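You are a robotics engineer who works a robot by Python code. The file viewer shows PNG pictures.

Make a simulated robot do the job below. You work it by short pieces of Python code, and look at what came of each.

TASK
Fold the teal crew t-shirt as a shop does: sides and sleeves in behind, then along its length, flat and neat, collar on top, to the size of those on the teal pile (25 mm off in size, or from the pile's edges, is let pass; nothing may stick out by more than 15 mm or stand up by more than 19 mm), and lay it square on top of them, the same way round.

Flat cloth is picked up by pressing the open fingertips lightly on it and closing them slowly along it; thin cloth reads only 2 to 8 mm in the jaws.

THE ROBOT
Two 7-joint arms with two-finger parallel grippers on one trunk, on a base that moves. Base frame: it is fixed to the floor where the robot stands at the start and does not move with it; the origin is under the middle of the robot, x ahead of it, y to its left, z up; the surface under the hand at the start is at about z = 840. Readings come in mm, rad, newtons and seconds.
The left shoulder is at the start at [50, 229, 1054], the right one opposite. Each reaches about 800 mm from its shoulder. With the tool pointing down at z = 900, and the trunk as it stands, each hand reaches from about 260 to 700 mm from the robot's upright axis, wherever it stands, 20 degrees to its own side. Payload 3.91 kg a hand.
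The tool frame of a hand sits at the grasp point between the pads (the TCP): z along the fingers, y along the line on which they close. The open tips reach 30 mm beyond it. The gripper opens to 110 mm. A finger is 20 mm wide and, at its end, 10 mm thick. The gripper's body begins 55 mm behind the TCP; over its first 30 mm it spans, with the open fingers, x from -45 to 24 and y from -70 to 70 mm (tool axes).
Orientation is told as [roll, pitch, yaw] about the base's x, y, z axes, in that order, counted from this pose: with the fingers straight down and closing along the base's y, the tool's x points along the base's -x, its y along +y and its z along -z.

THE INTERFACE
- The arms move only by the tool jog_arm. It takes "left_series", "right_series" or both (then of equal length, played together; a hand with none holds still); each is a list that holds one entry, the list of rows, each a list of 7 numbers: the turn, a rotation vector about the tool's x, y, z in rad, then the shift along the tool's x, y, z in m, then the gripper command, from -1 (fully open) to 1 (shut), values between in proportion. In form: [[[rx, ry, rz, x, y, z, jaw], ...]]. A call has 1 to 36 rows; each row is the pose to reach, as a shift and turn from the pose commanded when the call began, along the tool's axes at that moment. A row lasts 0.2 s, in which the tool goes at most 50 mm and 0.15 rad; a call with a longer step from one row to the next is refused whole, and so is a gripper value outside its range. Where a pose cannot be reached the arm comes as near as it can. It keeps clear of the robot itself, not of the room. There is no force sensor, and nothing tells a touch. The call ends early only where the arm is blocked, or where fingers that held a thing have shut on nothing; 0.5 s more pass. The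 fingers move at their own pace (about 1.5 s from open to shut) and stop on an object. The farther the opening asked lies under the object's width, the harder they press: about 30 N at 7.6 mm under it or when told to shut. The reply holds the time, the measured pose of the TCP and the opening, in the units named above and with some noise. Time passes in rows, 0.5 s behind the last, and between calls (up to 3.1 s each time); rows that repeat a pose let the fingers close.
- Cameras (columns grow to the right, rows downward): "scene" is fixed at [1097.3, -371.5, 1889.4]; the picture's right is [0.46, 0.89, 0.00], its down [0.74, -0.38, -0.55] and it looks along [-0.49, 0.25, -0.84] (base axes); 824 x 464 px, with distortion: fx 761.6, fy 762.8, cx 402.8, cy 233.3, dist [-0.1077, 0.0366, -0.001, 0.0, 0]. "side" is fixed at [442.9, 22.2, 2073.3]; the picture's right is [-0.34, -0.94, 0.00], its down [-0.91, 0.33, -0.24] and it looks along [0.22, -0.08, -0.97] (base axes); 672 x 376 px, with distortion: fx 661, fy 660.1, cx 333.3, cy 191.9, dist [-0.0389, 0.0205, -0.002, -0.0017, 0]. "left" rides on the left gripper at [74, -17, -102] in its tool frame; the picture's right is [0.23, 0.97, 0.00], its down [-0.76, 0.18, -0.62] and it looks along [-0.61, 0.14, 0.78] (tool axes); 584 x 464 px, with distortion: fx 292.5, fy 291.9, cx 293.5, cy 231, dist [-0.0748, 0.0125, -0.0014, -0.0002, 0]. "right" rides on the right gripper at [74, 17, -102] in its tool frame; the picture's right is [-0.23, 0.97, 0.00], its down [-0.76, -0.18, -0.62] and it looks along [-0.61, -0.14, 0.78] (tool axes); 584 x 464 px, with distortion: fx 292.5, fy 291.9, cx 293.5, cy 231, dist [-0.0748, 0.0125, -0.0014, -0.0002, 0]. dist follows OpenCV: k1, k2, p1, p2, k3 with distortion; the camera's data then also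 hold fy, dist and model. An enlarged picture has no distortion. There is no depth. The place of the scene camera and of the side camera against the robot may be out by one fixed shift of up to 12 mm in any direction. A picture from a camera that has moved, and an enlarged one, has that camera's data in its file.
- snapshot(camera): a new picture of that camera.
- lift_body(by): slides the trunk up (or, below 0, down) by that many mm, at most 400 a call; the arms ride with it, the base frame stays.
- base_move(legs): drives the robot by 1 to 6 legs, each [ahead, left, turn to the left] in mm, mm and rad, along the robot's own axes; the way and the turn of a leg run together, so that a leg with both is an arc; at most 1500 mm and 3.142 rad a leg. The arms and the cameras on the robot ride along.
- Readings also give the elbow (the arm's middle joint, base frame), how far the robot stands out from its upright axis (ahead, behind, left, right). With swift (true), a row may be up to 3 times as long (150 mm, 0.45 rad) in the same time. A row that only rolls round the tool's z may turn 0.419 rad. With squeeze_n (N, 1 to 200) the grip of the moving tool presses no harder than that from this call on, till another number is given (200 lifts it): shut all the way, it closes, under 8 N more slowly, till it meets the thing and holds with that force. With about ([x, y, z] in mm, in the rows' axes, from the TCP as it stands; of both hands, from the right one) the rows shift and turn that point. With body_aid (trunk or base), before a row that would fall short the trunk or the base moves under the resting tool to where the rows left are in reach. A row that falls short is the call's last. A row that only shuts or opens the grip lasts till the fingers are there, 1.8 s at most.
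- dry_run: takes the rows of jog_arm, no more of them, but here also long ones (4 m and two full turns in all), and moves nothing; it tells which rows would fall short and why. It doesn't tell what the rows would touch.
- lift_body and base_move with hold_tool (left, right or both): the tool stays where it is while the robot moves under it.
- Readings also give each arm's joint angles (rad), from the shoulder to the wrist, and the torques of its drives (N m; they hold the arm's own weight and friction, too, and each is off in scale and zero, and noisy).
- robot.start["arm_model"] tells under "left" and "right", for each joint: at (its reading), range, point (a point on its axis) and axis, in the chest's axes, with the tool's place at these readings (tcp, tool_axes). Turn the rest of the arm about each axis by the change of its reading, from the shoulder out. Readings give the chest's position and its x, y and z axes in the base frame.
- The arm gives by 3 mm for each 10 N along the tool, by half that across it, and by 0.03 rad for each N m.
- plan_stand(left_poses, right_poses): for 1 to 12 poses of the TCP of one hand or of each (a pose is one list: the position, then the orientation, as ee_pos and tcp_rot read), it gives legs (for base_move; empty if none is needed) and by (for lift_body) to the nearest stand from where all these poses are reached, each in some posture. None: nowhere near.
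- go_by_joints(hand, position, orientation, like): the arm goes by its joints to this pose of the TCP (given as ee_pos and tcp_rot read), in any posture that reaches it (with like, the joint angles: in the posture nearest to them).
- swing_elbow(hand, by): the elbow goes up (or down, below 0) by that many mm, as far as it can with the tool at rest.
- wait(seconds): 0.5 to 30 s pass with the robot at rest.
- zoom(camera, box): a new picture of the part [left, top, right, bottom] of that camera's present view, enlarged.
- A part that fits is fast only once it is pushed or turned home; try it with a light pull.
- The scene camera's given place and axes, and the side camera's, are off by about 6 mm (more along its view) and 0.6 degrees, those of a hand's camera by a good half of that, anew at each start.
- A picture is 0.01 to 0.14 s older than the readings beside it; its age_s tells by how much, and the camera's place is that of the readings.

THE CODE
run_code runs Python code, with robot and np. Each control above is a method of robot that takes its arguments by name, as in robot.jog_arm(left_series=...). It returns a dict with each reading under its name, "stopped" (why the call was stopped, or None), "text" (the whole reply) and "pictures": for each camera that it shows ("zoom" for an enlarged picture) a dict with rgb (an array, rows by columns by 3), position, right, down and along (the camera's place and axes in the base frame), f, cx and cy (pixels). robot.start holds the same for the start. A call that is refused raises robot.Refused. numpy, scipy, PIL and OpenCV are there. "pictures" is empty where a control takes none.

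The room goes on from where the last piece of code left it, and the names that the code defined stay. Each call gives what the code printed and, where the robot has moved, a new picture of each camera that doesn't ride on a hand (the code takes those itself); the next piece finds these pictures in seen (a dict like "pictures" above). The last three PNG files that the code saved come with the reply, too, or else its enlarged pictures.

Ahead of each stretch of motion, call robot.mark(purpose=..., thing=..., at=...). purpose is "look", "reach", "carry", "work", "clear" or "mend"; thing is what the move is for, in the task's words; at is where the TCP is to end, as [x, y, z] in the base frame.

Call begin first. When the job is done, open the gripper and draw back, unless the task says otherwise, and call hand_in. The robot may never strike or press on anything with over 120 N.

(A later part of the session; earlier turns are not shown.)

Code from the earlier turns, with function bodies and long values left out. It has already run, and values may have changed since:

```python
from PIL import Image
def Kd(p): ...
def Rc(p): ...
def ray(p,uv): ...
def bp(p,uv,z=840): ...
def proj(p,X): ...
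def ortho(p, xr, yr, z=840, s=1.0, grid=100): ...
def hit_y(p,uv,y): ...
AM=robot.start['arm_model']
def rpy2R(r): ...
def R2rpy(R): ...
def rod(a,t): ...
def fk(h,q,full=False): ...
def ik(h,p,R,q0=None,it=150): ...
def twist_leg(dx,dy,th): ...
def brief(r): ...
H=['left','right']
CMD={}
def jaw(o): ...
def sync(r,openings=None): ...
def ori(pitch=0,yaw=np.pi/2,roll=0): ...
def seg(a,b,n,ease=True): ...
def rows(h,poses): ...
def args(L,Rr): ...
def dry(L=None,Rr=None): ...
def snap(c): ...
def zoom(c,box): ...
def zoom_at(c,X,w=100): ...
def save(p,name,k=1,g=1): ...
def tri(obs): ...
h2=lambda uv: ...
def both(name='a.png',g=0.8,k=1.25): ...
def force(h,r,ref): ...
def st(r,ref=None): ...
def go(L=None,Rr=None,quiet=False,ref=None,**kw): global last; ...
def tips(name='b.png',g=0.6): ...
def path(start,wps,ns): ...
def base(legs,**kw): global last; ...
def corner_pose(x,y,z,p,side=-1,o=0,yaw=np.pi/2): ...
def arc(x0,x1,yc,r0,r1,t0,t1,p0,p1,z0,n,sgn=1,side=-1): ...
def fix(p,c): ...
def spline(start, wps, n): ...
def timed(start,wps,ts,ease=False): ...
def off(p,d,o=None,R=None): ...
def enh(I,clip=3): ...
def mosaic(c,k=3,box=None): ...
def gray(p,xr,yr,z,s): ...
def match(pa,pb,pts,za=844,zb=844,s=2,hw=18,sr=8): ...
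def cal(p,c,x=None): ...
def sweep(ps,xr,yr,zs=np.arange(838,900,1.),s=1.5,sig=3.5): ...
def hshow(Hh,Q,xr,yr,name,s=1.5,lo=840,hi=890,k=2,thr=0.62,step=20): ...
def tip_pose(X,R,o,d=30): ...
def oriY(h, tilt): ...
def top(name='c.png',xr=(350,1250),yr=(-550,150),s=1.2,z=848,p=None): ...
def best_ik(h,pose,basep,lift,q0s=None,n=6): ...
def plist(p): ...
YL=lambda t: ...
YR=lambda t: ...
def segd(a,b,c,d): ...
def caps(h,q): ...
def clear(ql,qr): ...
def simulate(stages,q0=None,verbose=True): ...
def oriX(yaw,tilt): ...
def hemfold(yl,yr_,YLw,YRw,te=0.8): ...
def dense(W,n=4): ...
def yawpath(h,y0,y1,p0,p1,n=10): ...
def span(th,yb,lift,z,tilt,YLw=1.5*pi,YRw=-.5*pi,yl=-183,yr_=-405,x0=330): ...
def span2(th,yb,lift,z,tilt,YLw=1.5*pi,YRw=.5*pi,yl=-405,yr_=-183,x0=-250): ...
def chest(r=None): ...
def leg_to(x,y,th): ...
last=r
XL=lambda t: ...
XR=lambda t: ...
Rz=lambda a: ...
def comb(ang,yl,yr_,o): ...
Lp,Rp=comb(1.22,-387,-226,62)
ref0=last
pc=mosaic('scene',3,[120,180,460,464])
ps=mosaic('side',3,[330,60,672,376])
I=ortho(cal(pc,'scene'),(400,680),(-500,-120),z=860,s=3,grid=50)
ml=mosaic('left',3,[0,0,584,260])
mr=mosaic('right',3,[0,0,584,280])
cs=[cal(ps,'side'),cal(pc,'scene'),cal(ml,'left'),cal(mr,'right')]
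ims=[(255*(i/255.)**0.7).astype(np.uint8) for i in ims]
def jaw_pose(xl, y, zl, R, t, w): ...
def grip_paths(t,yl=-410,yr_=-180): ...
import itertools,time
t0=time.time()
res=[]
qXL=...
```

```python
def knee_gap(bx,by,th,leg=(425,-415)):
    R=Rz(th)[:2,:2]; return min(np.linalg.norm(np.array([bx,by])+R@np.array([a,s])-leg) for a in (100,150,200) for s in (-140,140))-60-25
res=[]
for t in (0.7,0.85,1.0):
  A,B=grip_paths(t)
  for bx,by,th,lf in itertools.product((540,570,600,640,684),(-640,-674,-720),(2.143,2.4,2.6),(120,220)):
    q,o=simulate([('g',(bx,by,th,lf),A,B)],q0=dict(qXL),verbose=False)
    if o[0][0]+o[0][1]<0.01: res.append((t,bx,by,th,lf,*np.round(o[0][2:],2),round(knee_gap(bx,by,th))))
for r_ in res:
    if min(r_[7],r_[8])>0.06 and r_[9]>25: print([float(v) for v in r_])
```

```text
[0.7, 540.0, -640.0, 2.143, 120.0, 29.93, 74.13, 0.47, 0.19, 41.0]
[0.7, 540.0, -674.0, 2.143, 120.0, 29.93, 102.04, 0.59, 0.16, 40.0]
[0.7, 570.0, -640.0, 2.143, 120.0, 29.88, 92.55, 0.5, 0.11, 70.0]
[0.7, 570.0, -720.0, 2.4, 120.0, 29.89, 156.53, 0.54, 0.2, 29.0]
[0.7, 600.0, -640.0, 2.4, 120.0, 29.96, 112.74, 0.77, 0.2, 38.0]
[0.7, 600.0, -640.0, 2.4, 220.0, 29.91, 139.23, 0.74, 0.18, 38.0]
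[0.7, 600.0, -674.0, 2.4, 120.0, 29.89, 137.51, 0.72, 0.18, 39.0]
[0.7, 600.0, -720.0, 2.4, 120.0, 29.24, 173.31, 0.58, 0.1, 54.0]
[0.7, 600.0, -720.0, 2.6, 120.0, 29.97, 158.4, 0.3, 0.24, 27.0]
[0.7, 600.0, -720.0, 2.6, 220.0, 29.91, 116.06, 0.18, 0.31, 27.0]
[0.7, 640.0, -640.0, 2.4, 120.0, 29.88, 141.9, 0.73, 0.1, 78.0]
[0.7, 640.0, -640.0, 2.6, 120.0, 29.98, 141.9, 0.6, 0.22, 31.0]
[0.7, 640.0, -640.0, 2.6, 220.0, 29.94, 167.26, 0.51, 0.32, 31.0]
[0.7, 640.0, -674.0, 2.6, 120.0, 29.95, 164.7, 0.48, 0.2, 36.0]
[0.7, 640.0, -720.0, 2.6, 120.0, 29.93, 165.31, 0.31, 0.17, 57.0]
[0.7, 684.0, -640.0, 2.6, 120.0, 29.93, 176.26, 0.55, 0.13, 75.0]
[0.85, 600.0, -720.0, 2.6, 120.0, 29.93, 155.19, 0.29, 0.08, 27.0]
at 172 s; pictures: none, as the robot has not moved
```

```python
res=[]; t0=time.time()
for t in (1.0,1.15):
  A,B=grip_paths(t)
  for bx,by,th,lf in itertools.product((220,280,340,400,460),(-660,-720,-780),(1.8,2.143,2.4),(120,220)):
    kg=knee_gap(bx,by,th)
    if kg<15: continue
    q,o=simulate([('g',(bx,by,th,lf),A,B)],q0=dict(qXL),verbose=False)
    if o[0][0]+o[0][1]<0.01: res.append((t,bx,by,th,lf,*np.round(o[0][2:],2),round(kg)))
for r_ in res:
    if min(r_[7],r_[8])>0.05: print([float(v) for v in r_])
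print(time.time()-t0)
```

```text
[1.0, 220.0, -660.0, 1.8, 120.0, 29.99, 36.96, 0.51, 0.14, 31.0]
[1.0, 220.0, -660.0, 1.8, 220.0, 30.01, 52.28, 0.47, 0.08, 31.0]
[1.0, 220.0, -720.0, 1.8, 120.0, 30.0, 90.21, 0.47, 0.15, 53.0]
[1.0, 220.0, -720.0, 1.8, 220.0, 29.9, 89.97, 0.42, 0.1, 53.0]
[1.0, 220.0, -720.0, 2.143, 120.0, 30.0, 57.12, 0.15, 0.07, 113.0]
[1.0, 220.0, -720.0, 2.143, 220.0, 30.0, 35.13, 0.1, 0.07, 113.0]
[1.0, 220.0, -780.0, 1.8, 120.0, 29.9, 125.12, 0.41, 0.14, 94.0]
[1.0, 280.0, -660.0, 2.143, 120.0, 30.0, 39.62, 0.42, 0.12, 32.0]
[1.0, 280.0, -660.0, 2.143, 220.0, 30.0, 52.45, 0.39, 0.09, 32.0]
[1.0, 280.0, -720.0, 2.143, 120.0, 29.99, 81.18, 0.32, 0.12, 64.0]
[1.0, 280.0, -720.0, 2.143, 220.0, 30.0, 68.51, 0.27, 0.11, 64.0]
[1.0, 280.0, -780.0, 2.143, 120.0, 29.99, 96.97, 0.19, 0.13, 97.0]
[1.0, 280.0, -780.0, 2.143, 220.0, 29.9, 56.18, 0.09, 0.13, 97.0]
[1.0, 340.0, -720.0, 2.4, 120.0, 30.0, 80.21, 0.22, 0.11, 57.0]
[1.0, 340.0, -720.0, 2.4, 220.0, 30.0, 57.04, 0.15, 0.11, 57.0]
[1.0, 340.0, -780.0, 2.143, 120.0, 29.97, 126.54, 0.34, 0.14, 58.0]
[1.0, 400.0, -720.0, 2.4, 120.0, 30.0, 108.1, 0.34, 0.14, 18.0]
[1.0, 400.0, -720.0, 2.4, 220.0, 29.99, 89.22, 0.26, 0.15, 18.0]
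[1.0, 400.0, -780.0, 2.4, 120.0, 29.95, 104.65, 0.15, 0.14, 64.0]
[1.0, 460.0, -780.0, 2.4, 120.0, 29.81, 130.05, 0.24, 0.06, 43.0]
[1.15, 220.0, -660.0, 1.8, 120.0, 30.0, 39.33, 0.54, 0.09, 31.0]
[1.15, 220.0, -720.0, 1.8, 120.0, 29.98, 92.87, 0.53, 0.09, 53.0]
[1.15, 280.0, -660.0, 2.143, 120.0, 29.99, 39.77, 0.48, 0.09, 32.0]
[1.15, 280.0, -660.0, 2.143, 220.0, 29.96, 61.2, 0.44, 0.06, 32.0]
[1.15, 280.0, -720.0, 2.143, 120.0, 29.98, 83.07, 0.37, 0.09, 64.0]
[1.15, 280.0, -720.0, 2.143, 220.0, 29.87, 68.39, 0.29, 0.07, 64.0]
[1.15, 280.0, -780.0, 2.143, 120.0, 29.89, 93.29, 0.23, 0.08, 97.0]
[1.15, 340.0, -720.0, 2.4, 120.0, 29.97, 81.2, 0.25, 0.08, 57.0]
[1.15, 340.0, -720.0, 2.4, 220.0, 29.93, 53.44, 0.15, 0.08, 57.0]
[1.15, 400.0, -720.0, 2.4, 220.0, 29.9, 84.76, 0.25, 0.11, 18.0]
11.025249481201172
at 172 s; pictures: none, as the robot has not moved
```

```python
RL,RR=CMD['left'][1],CMD['right'][1]
Lp=timed(CMD['left'],[[[478,-385,912],RL,62],[[490,-385,897],RL,62],[[490,-385,881],RL,62]],[2,4,7])
Rp=timed(CMD['right'],[[[487,-224,909],RR,62],[[502,-224,894],RR,62],[[502,-224,876.5],RR,62]],[2,4,7])
d=dry(Lp,Rp)
if 'every row' in d['text']:
    robot.mark(purpose='reach',thing='teal t-shirt',at=[490,-385,881])
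    ref0=last; r=go(Lp,Rp,ref=ref0)
    snap('left');snap('right'); both('a.png'); tips('b.png')
```

```text
every row is in reach
left cmd [ 490. -385.  881.] is [491.6, -384.4, 882.1] [0.004, -0.002, -2.791] open 62.1 F [ 0.2 -0.2  2.6]
right cmd [ 502.  -224.   876.5] is [503.6, -223.3, 877.2] [0.002, 0.003, 0.351] open 61.8 F [0.1 1.6 2. ]
at 174 s; pictures: scene, side, a.png, b.png
```

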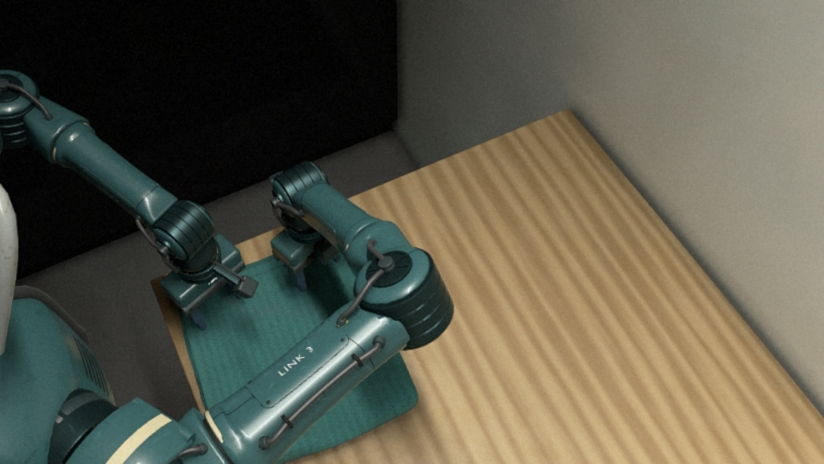

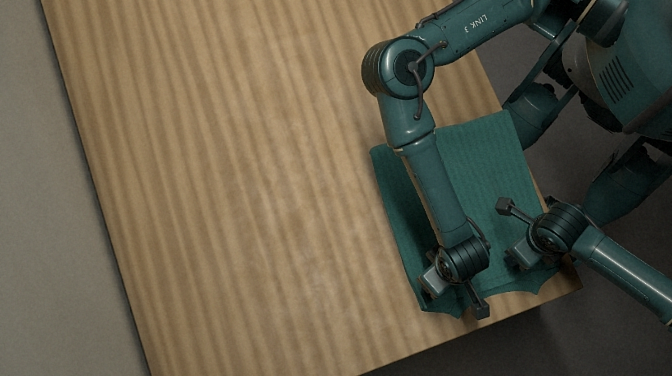

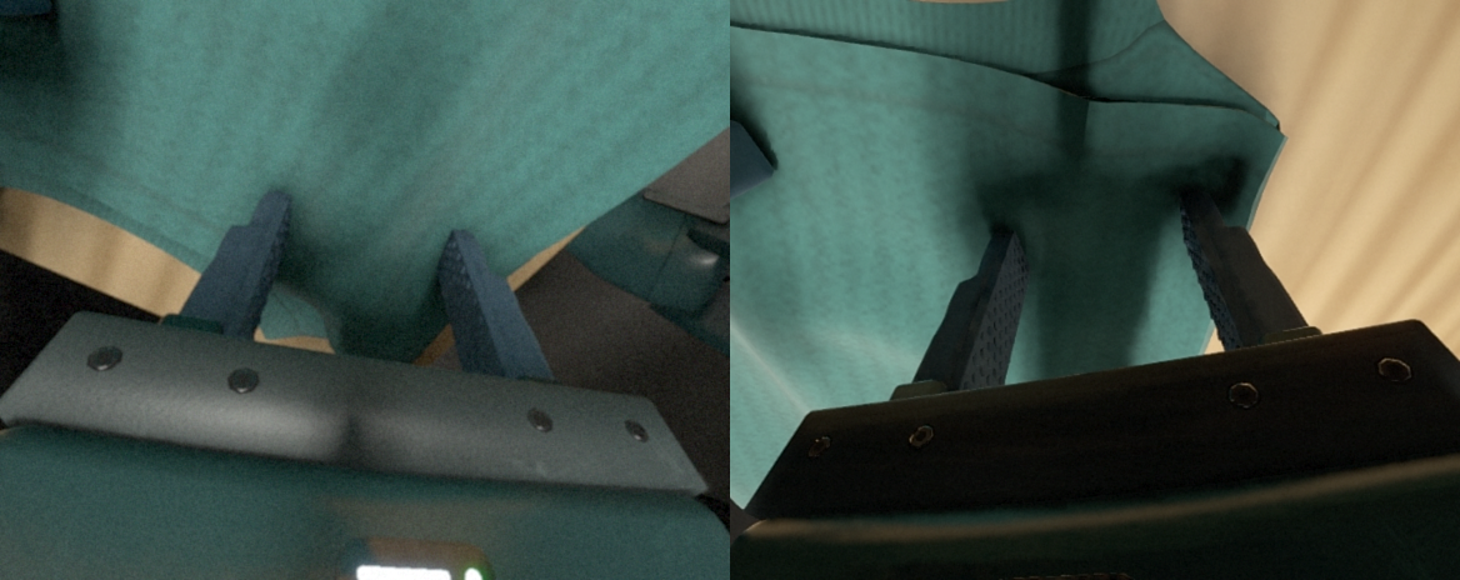

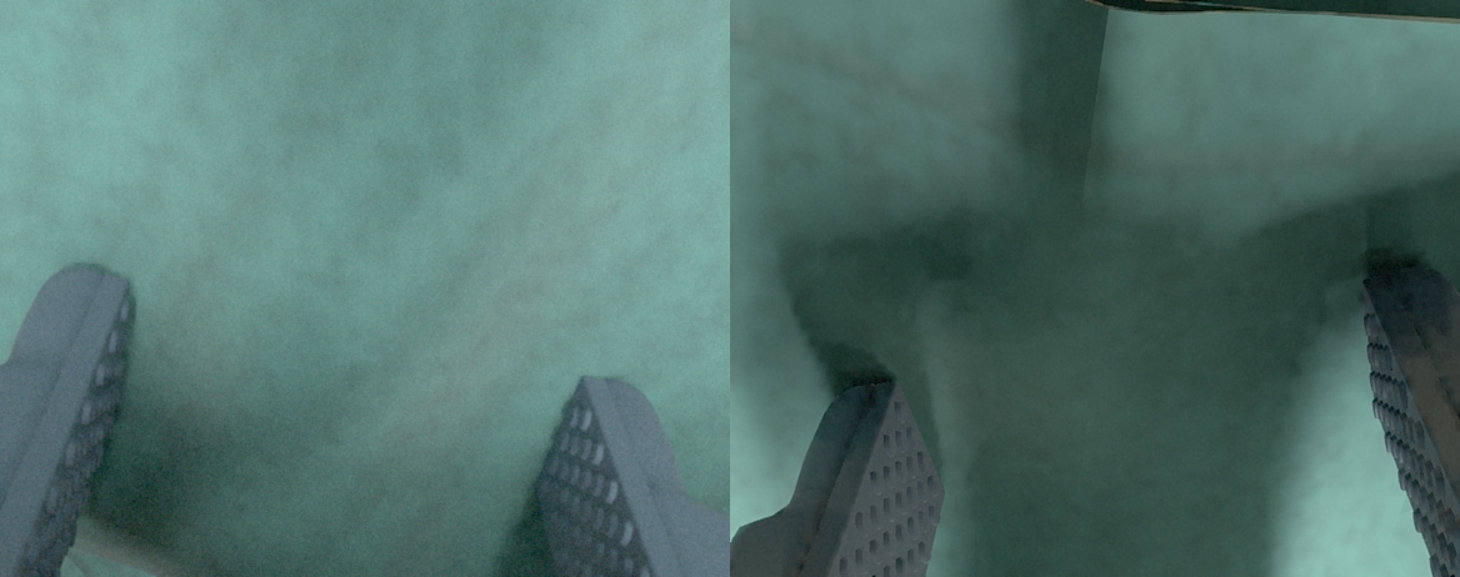

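```python
a=0.075
Lp=seg(CMD['left'],[np.array([417,-378,881.]),Rz(a)@RL,62],9)
Rp=seg(CMD['right'],[np.array([417,-216.5,876.]),Rz(a)@RR,62],9)
d=dry(Lp,Rp)
if 'every row' in d['text']:
    robot.mark(purpose='work',thing='teal t-shirt',at=[417,-378,881])
    r=go(Lp,Rp,ref=ref0)
    snap('left');snap('right'); both('a.png')
    ps=mosaic('side',3,[330,60,672,376]); top('c.png',(320,800),(-520,-100),2.0,z=852,p=cal(ps,'side'))
    mr=mosaic('right',3,[0,0,584,280]); save(mr,'b.png',0.8,0.6)
```

```text
every row is in reach
left cmd [ 417. -378.  881.] is [418.5, -377.7, 882.1] [0.005, -0.002, -2.723] open 62.1 F [2.  0.2 0.1]
right cmd [ 417.  -216.5  876. ] is [419.1, -216.9, 875.9] [0.007, 0.0, 0.426] open 61.8 F [ 0.   0.2 -0.1]
at 177 s; pictures: scene, side, a.png, c.png, b.png
```

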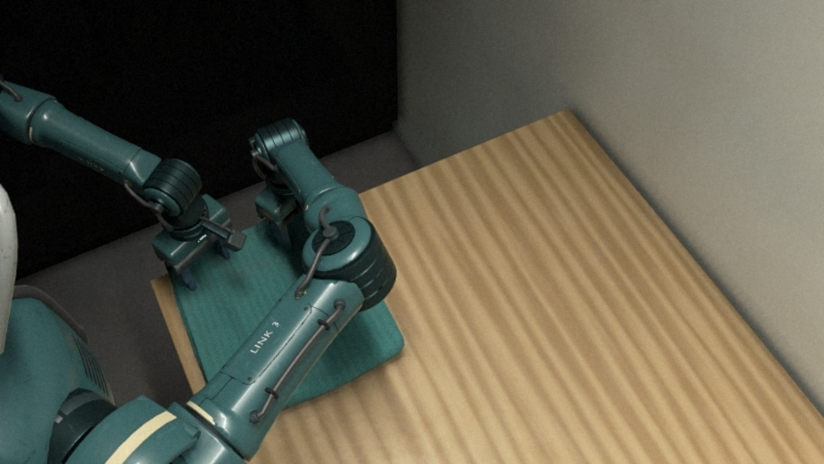

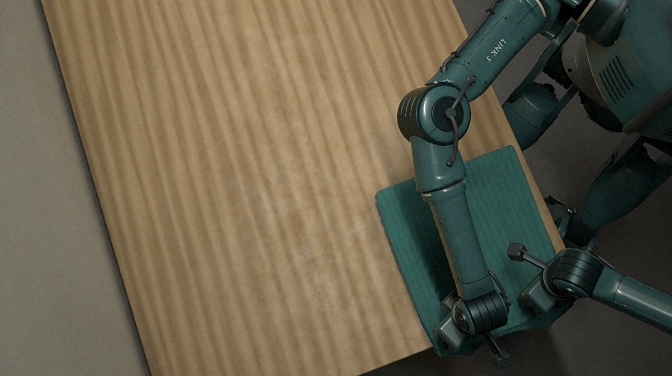

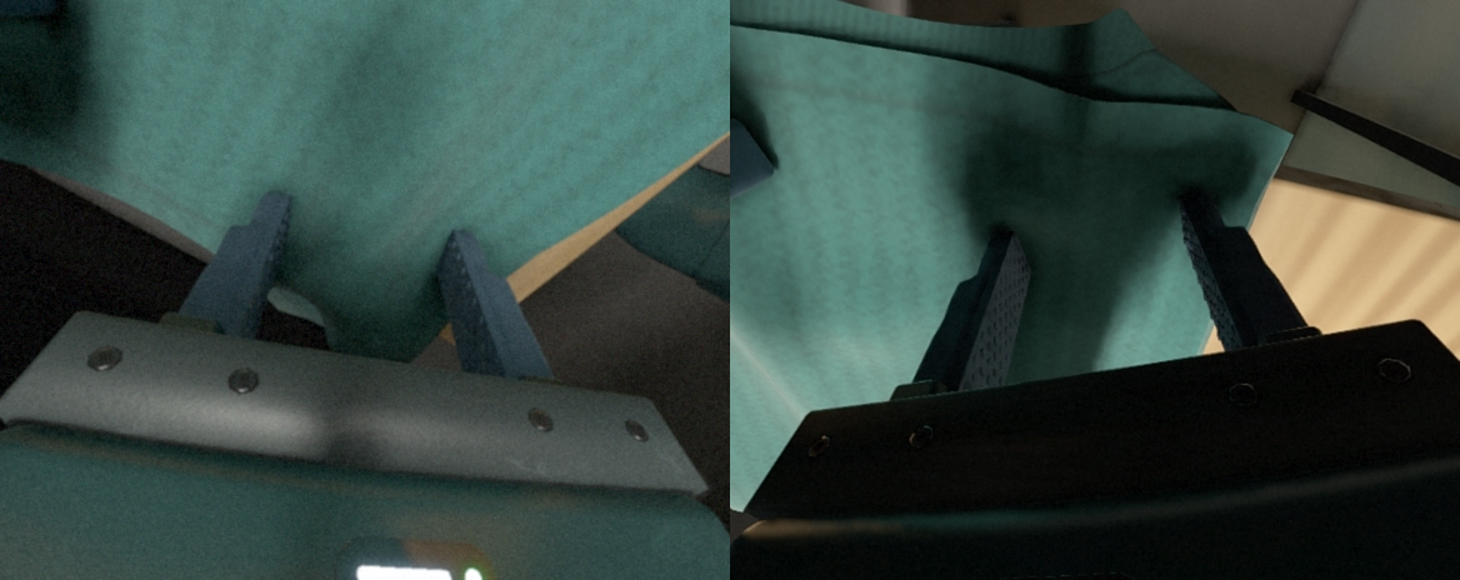

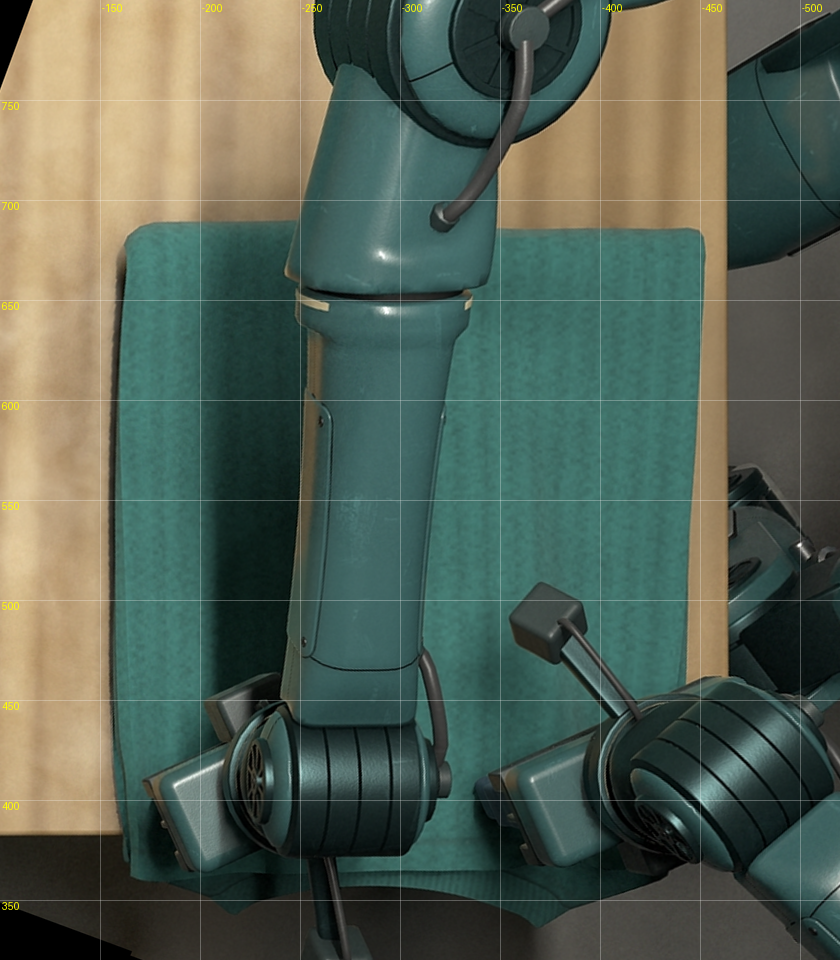

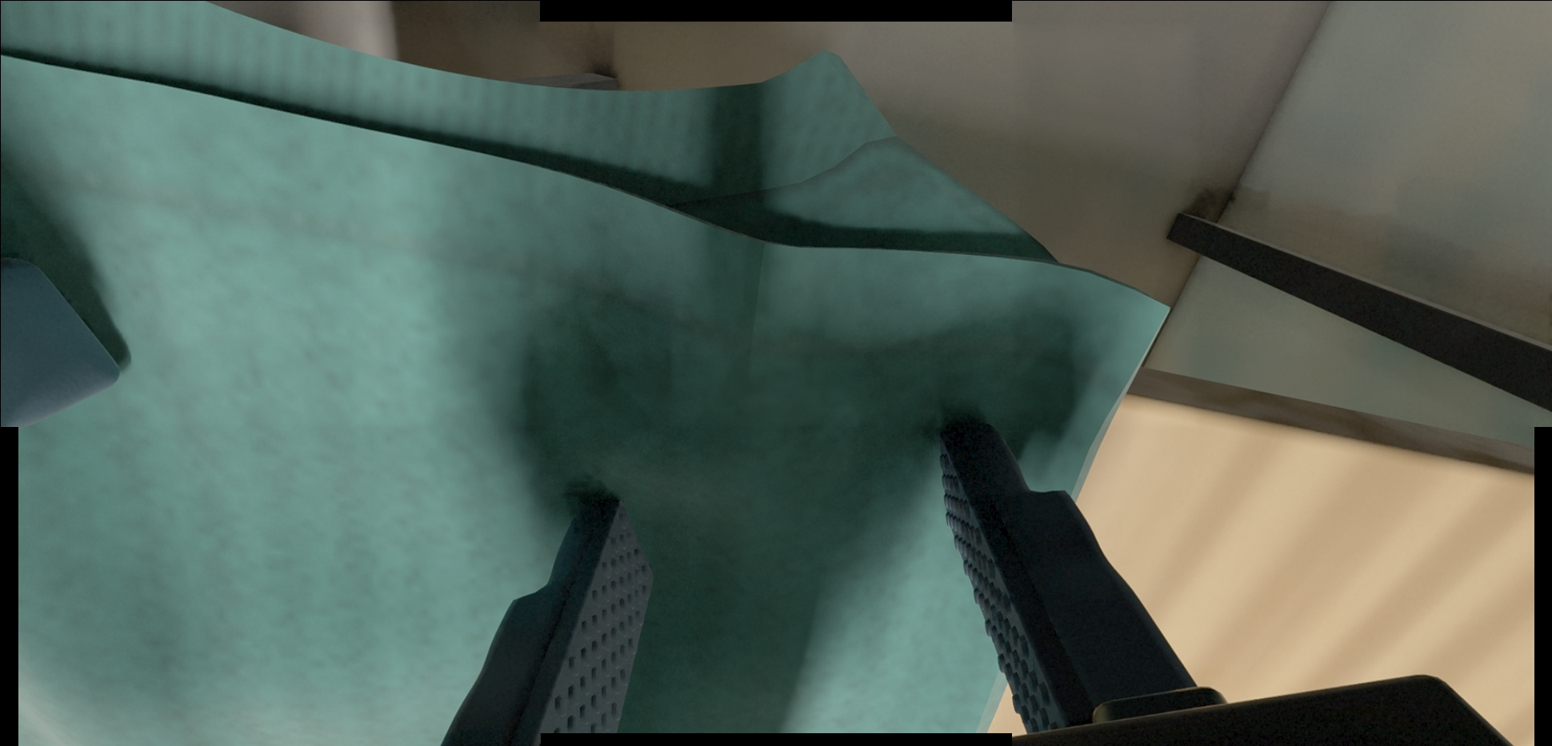

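```python
S=cal(ps,'side'); Rm=cal(mr,'right')
def sp(x,y,z=852): return proj(S,[[x,y,z]])[0]
print('far collar tip',tri([(S,sp(344,-217)),(Rm,np.array([828,51])/0.8)]))
print('far hem corner',tri([(S,sp(361,-165)),(Rm,np.array([1168,308])/0.8)]))
save(ortho(S,(320,420),(-460,-140),z=852,s=4.5,grid=10),'a.png',1,0.6)
save(ortho(Rm,(320,420),(-460,-140),z=852,s=4.5,grid=10),'b.png',1,0.6)
save(ortho(Rm,(320,420),(-460,-140),z=825,s=4.5,grid=10),'c.png',1,0.6)
print(bp(Rm,np.array([[1128,394],[1530,472]])/0.8,840))
```

```text
far collar tip (array([ 344. , -222.4,  825.6]), [2.0, 2.0])
far hem corner (array([ 364.1, -164.5,  860.9]), [2.7, 2.7])
[[ 386.44942878 -152.43660051  840.        ]
 [ 385.6095042   -58.62296788  840.        ]]
at 177 s; pictures: a.png, b.png, c.png
```

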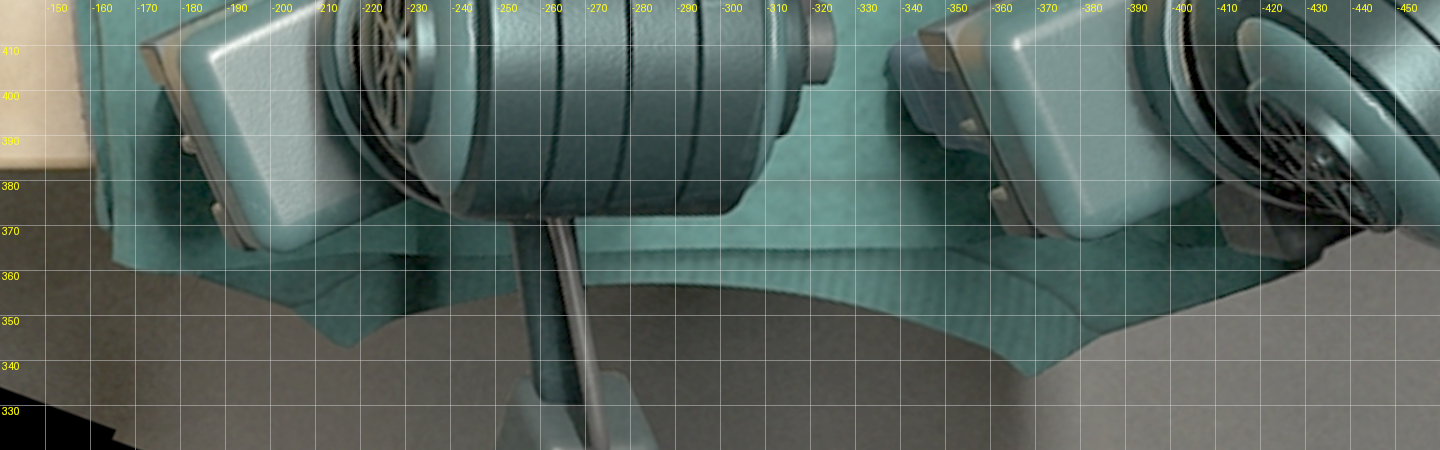

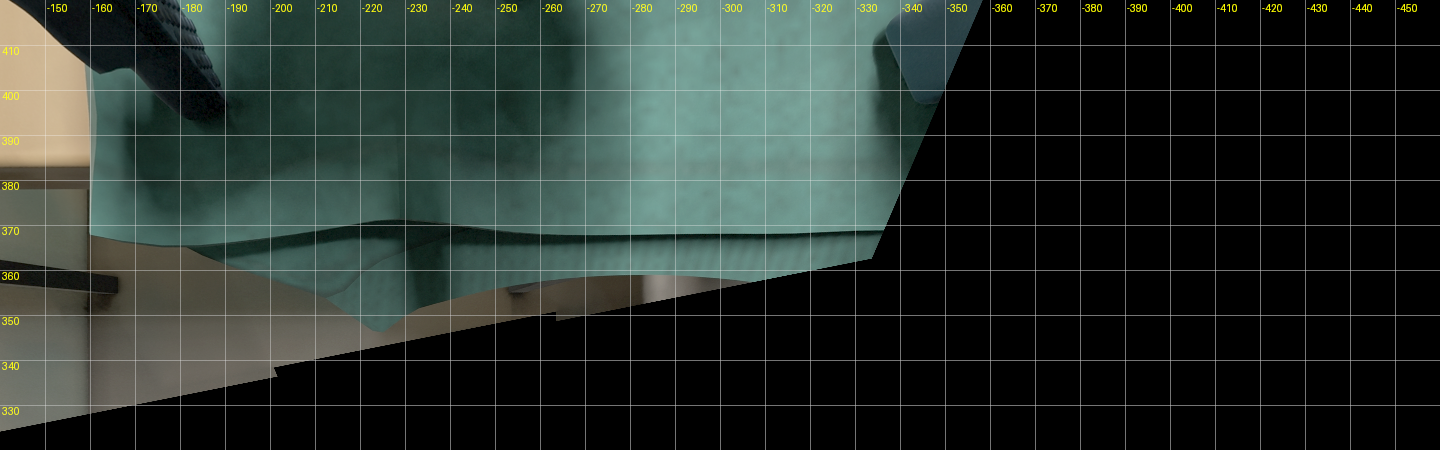

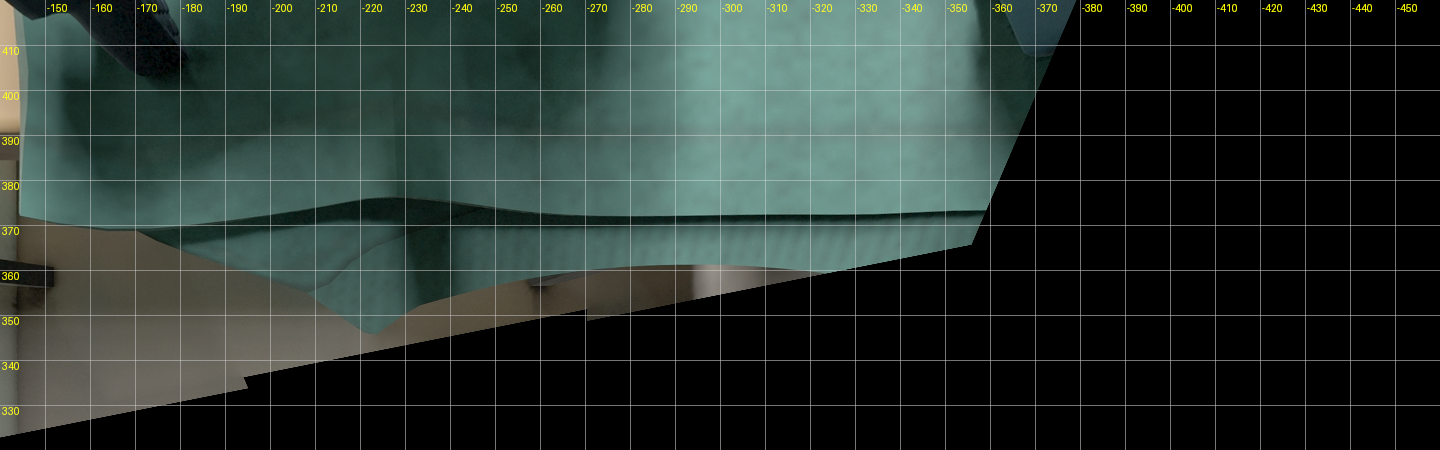

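```python
qY={'left':None,'right':None}
def lay_path(t0,t1,y0=185,y1=-125,z0=1195,z1=912,n=10,xs=(1551-116,1551+116)):
    out=[]
    for Y,x in ((YL,xs[0]),(YR,xs[1])):
        out.append([tip_pose([x,y0+(y1-y0)*s,z0+(z1-z0)*s],Y(-(t0+(t1-t0)*s)),10) for s in np.linspace(0,1,n)])
    return out
A,B=grip_paths(1.1,-412,-182)
b0=(320,-780,2.143,120)
def lin(a,b,n): return seg(a,b,n,False)
upL=lin(A[-1],tip_pose([440,-412,1240],XL(0.2),10),10); upR=lin(B[-1],tip_pose([440,-182,1240],XR(0.2),10),10)
q,o=simulate([('grip',b0,A,B),('lift',b0,upL,upR)],q0=dict(qXL))
# turn the pair in front of the robot
Rb=Rz(2.143); cen=np.array([320,-780,0])+Rb@np.array([480,0,0])+[0,0,1240]
Rt=Rz(2.143-np.pi/2)
eL=tip_pose(cen+Rt@np.array([-115,0,0]),Rt@YL(-0.3),10); eR=tip_pose(cen+Rt@np.array([115,0,0]),Rt@YR(-0.3),10)
q1,o=simulate([('turn',b0,lin(upL[-1],eL,10),lin(upR[-1],eR,10))],q0=dict(q))
for by in (-620,-660):
  for lf in (0,60,120):
    for t0,t1 in ((0.9,0.8),(1.0,1.0),(1.2,1.1)):
        La,Ra=lay_path(t0,t1); b=(1551,by,np.pi/2,lf)
        sL=tip_pose([1436,by+480,1120+lf],YL(-0.3),10); sR=tip_pose([1666,by+480,1120+lf],YR(-0.3),10)
        q2,o=simulate([('ext',b,lin(sL,La[0],6),lin(sR,Ra[0],6)),('lay',b,La,Ra)],q0=dict(q1),verbose=False)
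        print(by,lf,t0,t1,np.round(o,2).tolist())
```

```text
   grip err 0.000 0.001 arm-arm 30 torso 116 margin 0.32 0.10 [0.9, -0.0, -1.5, 1.3, -1.3, 0.9, 0.3] [1.5, 0.2, -2.4, 0.9, -1.5, 1.9, -2.0]
   lift err 0.229 0.001 arm-arm 30 torso 47 margin 0.03 0.03 [2.5, -0.4, -1.6, 1.0, -0.5, 1.4, 0.9] [2.6, 0.8, -2.4, 1.2, -1.1, 2.0, -2.4]
   turn err 0.139 0.000 arm-arm 3 torso 50 margin 0.03 0.07 [2.3, 0.5, -1.7, 1.5, -1.2, 1.7, -0.6] [2.7, 0.3, -2.3, 1.5, -0.8, 1.4, -0.8]
-620 0 0.9 0.8 [[0.15, 0.15, 4.79, 136.85, 0.03, 0.03], [0.15, 0.15, 31.98, 136.73, 0.03, 0.03]]
-620 0 1.0 1.0 [[0.09, 0.09, 30.35, 158.44, 0.33, 0.25], [0.09, 0.09, 31.94, 112.14, 0.21, 0.1]]
-620 0 1.2 1.1 [[0.0, 0.0, 30.34, 165.45, 0.41, 0.17], [0.0, 0.0, 32.0, 103.03, 0.18, 0.03]]
-620 60 0.9 0.8 [[0.08, 0.08, 30.35, 154.88, 0.03, 0.03], [0.88, 0.88, -94.76, 128.63, 0.03, 0.03]]
-620 60 1.0 1.0 [[0.01, 0.01, 30.34, 159.47, 0.1, 0.1], [0.98, 0.01, 32.24, 114.33, 0.03, 0.03]]
-620 60 1.2 1.1 [[0.0, 0.0, 30.34, 172.44, 0.43, 0.04], [0.0, 0.0, 31.95, 104.43, 0.03, 0.03]]
-620 120 0.9 0.8 [[0.01, 0.01, 30.35, 165.84, 0.1, 0.1], [0.86, 0.01, 31.67, 123.78, 0.03, 0.03]]
-620 120 1.0 1.0 [[0.0, 0.0, 30.34, 179.26, 0.43, 0.15], [0.0, 0.0, 31.95, 115.91, 0.03, 0.03]]
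-620 120 1.2 1.1 [[0.0, 0.0, 30.34, 176.73, 0.45, 0.03], [0.03, 0.03, 20.5, 105.01, 0.03, 0.03]]
-660 0 0.9 0.8 [[0.26, 0.25, 30.36, 145.54, 0.1, 0.1], [0.26, 0.25, 31.98, 166.73, 0.25, 0.1]]
-660 0 1.0 1.0 [[0.22, 0.22, 30.36, 147.0, 0.03, 0.03], [0.87, 0.87, -95.5, 126.97, 0.03, 0.03]]
-660 0 1.2 1.1 [[0.11, 0.12, 30.35, 158.85, 0.33, 0.03], [0.11, 0.91, 30.44, 126.46, 0.12, 0.03]]
-660 60 0.9 0.8 [[0.2, 0.2, 30.36, 152.15, 0.03, 0.03], [0.78, 0.78, -84.5, 135.43, 0.03, 0.03]]
-660 60 1.0 1.0 [[0.14, 0.14, 30.35, 156.83, 0.1, 0.1], [0.14, 0.14, 31.96, 152.02, 0.17, 0.08]]
-660 60 1.2 1.1 [[0.04, 0.04, 27.35, 160.26, 0.03, 0.03], [0.9, 0.9, -95.13, 123.59, 0.03, 0.03]]
-660 120 0.9 0.8 [[0.14, 0.14, 30.36, 162.36, 0.1, 0.1], [0.14, 0.14, 31.96, 169.64, 0.1, 0.08]]
-660 120 1.0 1.0 [[0.1, 0.1, 30.35, 167.37, 0.03, 0.03], [0.82, 0.82, -95.07, 113.71, 0.03, 0.03]]
-660 120 1.2 1.1 [[0.0, 0.0, 30.35, 178.09, 0.27, 0.06], [0.02, 0.02, 22.77, 143.43, 0.03, 0.03]]
at 177 s; pictures: none, as the robot has not moved
```

```python
L0,R0=CMD['left'],CMD['right']
Lp=timed(L0,[off(L0,[-6,0,0]),off(L0,[-6,0,14]),off(L0,[-10,0,45])],[2,4,6])
Rp=timed(R0,[off(R0,[-10,0,0]),off(R0,[-10,0,14]),off(R0,[-14,0,48])],[2,4,6])
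d=dry(Lp,Rp)
if 'every row' in d['text']:
    robot.mark(purpose='work',thing='teal t-shirt',at=[407,-378,926])
    r=go(Lp,Rp,ref=ref0)
    snap('left');snap('right'); both('a.png')
    ps=mosaic('side',3,[330,0,672,376]); S=cal(ps,'side'); top('c.png',(320,800),(-520,-100),2.0,z=852,p=S)
    mr=mosaic('right',3,[0,0,584,280]); Rm=cal(mr,'right'); save(mr,'b.png',0.8,0.6)
```

```text
every row is in reach
left cmd [ 407. -378.  926.] is [409.0, -378.0, 926.2] [0.002, -0.002, -2.714] open 62.1 F [ 1.4 -0.6  0.1]
right cmd [ 403.  -216.5  924. ] is [404.6, -216.5, 923.6] [0.007, 0.002, 0.426] open 61.8 F [-0.5 -0.2 -2.1]
at 178 s; pictures: scene, side, a.png, c.png, b.png
```

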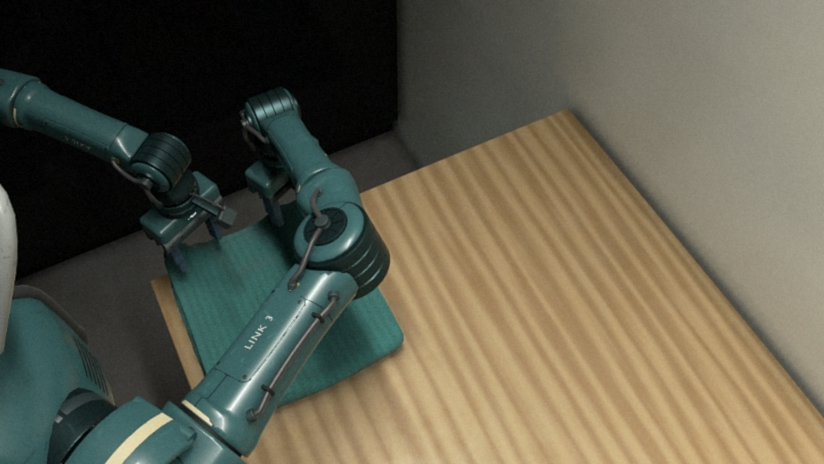

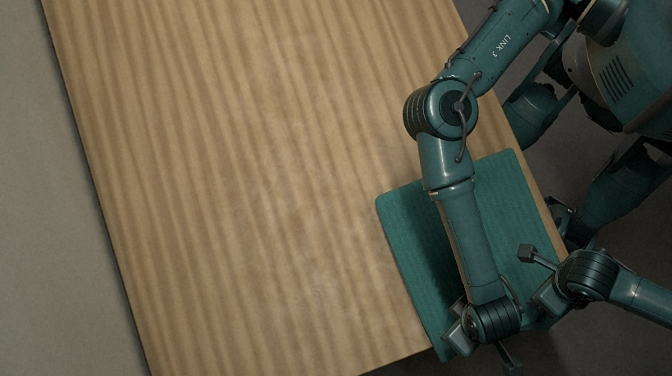

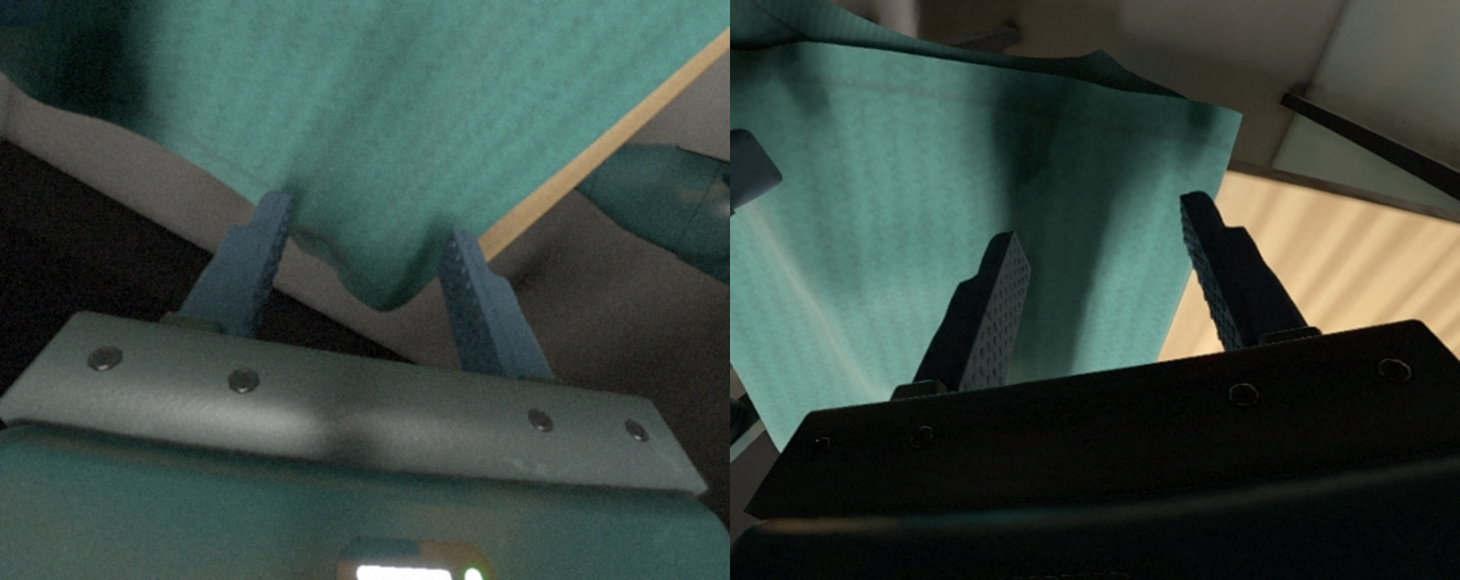

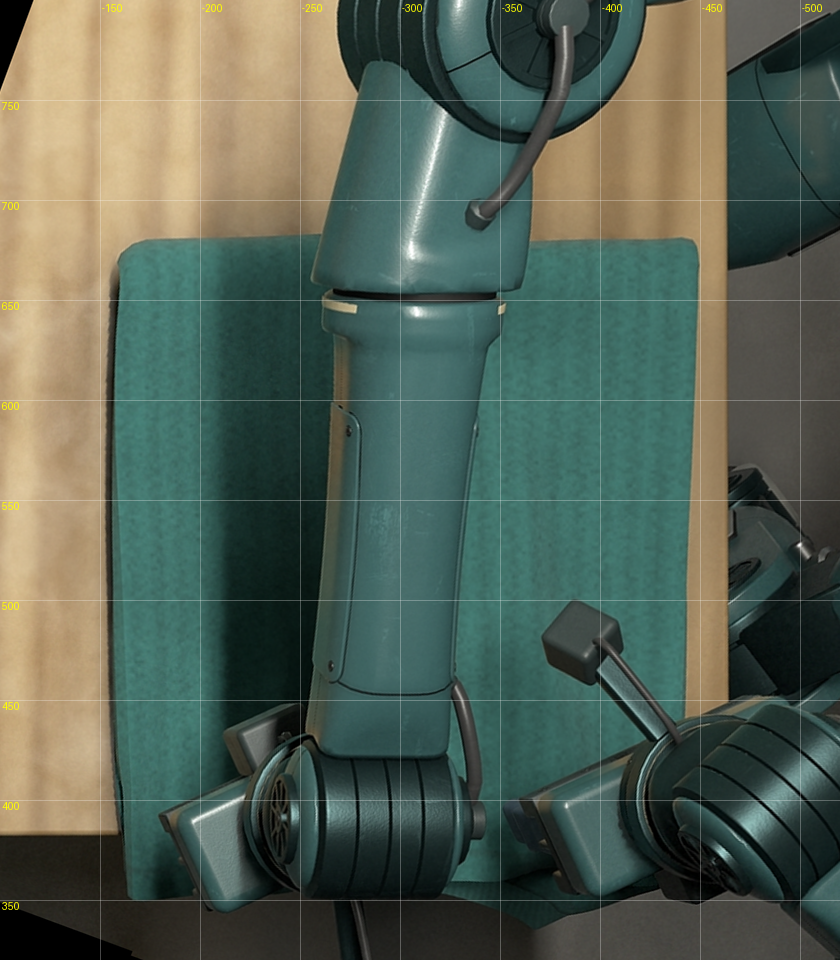

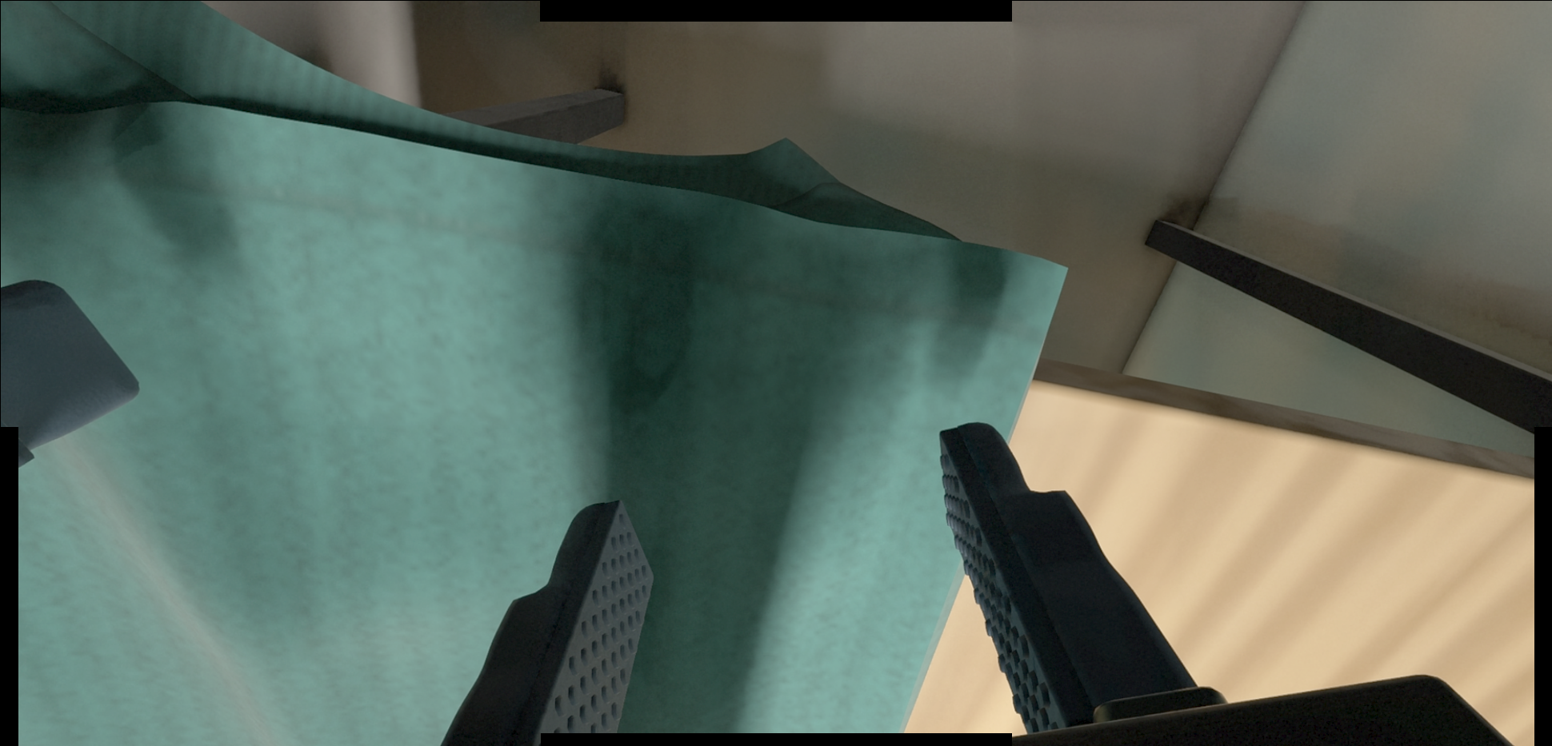

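```python
A,B=grip_paths(1.1,-412,-182)
p=robot.plan_stand(left_poses=plist(A[1:]),right_poses=plist(B[1:])); print(p['text'])
save(ortho(S,(300,1000),(-900,-380),z=450,s=1.2,grid=50),'a.png',1,0.5)
save(zoom('left',[400,60,584,260]),'b.png',1.2,0.5)
```

```text
Traceback (most recent call last):
  File "code55", line 9, in <lambda>
    XL=lambda t:oriX(1.5*pi,t); XR=lambda t:oriX(.5*pi,t)
                ~~~~^^^^^^^^^^
  File "code50", line 32, in oriX
    def oriX(yaw,tilt): return Rot.from_euler('y',-tilt).as_matrix()@ori(0,yaw)   # tilt>0: fingers point toward +x
                                                                     ~~~^^^^^^^
  File "code8", line 12, in ori
    def ori(pitch=0,yaw=np.pi/2,roll=0): return rpy2R([roll,pitch,yaw])
                                                ~~~~~^^^^^^^^^^^^^^^^^^
  File "code5", line 6, in rpy2R
    def rpy2R(r): return Rot.from_euler('xyz',r).as_matrix()@R0
                         ~~~~~~~~~~~~~~~~~~~~~~~~~~~~~~~~~~~^~~
ValueError: setting an array element with a sequence. The requested array has an inhomogeneous shape after 1 dimensions. The detected shape was (3,) + inhomogeneous part.
at 178 s; pictures: none, as the robot has not moved
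```

```python
R0=np.diag([-1.,1.,-1.])
import types
used=set()
def names(co):
    s=set(co.co_names)
    for c_ in co.co_consts:
        if isinstance(c_,types.CodeType): s|=names(c_)
    return s
for k_,v_ in list(globals().items()):
    if isinstance(v_,types.FunctionType) and v_.__code__.co_filename.startswith('code'): used|=names(v_.__code__)
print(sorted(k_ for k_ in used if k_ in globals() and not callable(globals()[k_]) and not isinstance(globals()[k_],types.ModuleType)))
print(XL(0.1).round(3),rpy2R(last['left_tcp_rot']).round(2),CMD['left'][1].round(2))
A,B=grip_paths(1.1,-412,-182)
p=robot.plan_stand(left_poses=plist(A[1:]),right_poses=plist(B[1:])); print(p['text'])
save(ortho(S,(300,1000),(-900,-380),z=450,s=1.2,grid=50),'a.png',1,0.5)
save(zoom('left',[400,60,584,260]),'b.png',1.2,0.5)
```

```text
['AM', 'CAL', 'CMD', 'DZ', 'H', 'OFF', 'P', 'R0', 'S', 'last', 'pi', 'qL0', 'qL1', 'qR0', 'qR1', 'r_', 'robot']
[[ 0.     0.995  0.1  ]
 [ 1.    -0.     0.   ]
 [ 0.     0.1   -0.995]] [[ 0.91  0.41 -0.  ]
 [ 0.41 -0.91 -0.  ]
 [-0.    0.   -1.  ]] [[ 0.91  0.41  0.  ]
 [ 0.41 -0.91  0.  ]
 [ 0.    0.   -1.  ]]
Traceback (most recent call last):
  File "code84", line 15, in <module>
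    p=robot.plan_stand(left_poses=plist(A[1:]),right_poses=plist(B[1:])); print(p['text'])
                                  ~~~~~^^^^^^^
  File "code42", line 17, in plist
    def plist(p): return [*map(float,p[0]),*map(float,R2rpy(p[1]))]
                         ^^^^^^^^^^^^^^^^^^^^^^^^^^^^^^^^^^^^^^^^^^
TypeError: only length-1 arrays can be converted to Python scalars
at 178 s; pictures: none, as the robot has not moved
```

```python
p=robot.plan_stand(left_poses=[plist(x) for x in A[1:]],right_poses=[plist(x) for x in B[1:]]); print(p['text'] if isinstance(p,dict) else p)
save(ortho(S,(300,1000),(-900,-380),z=450,s=1.2,grid=50),'a.png',1,0.5)
save(zoom('left',[400,60,584,260]),'b.png',1.2,0.5)
```

```text
legs: [[225.0, 450.0, 0.0]]
by: -100.0
at 178 s; pictures: scene, side, a.png, b.png
```

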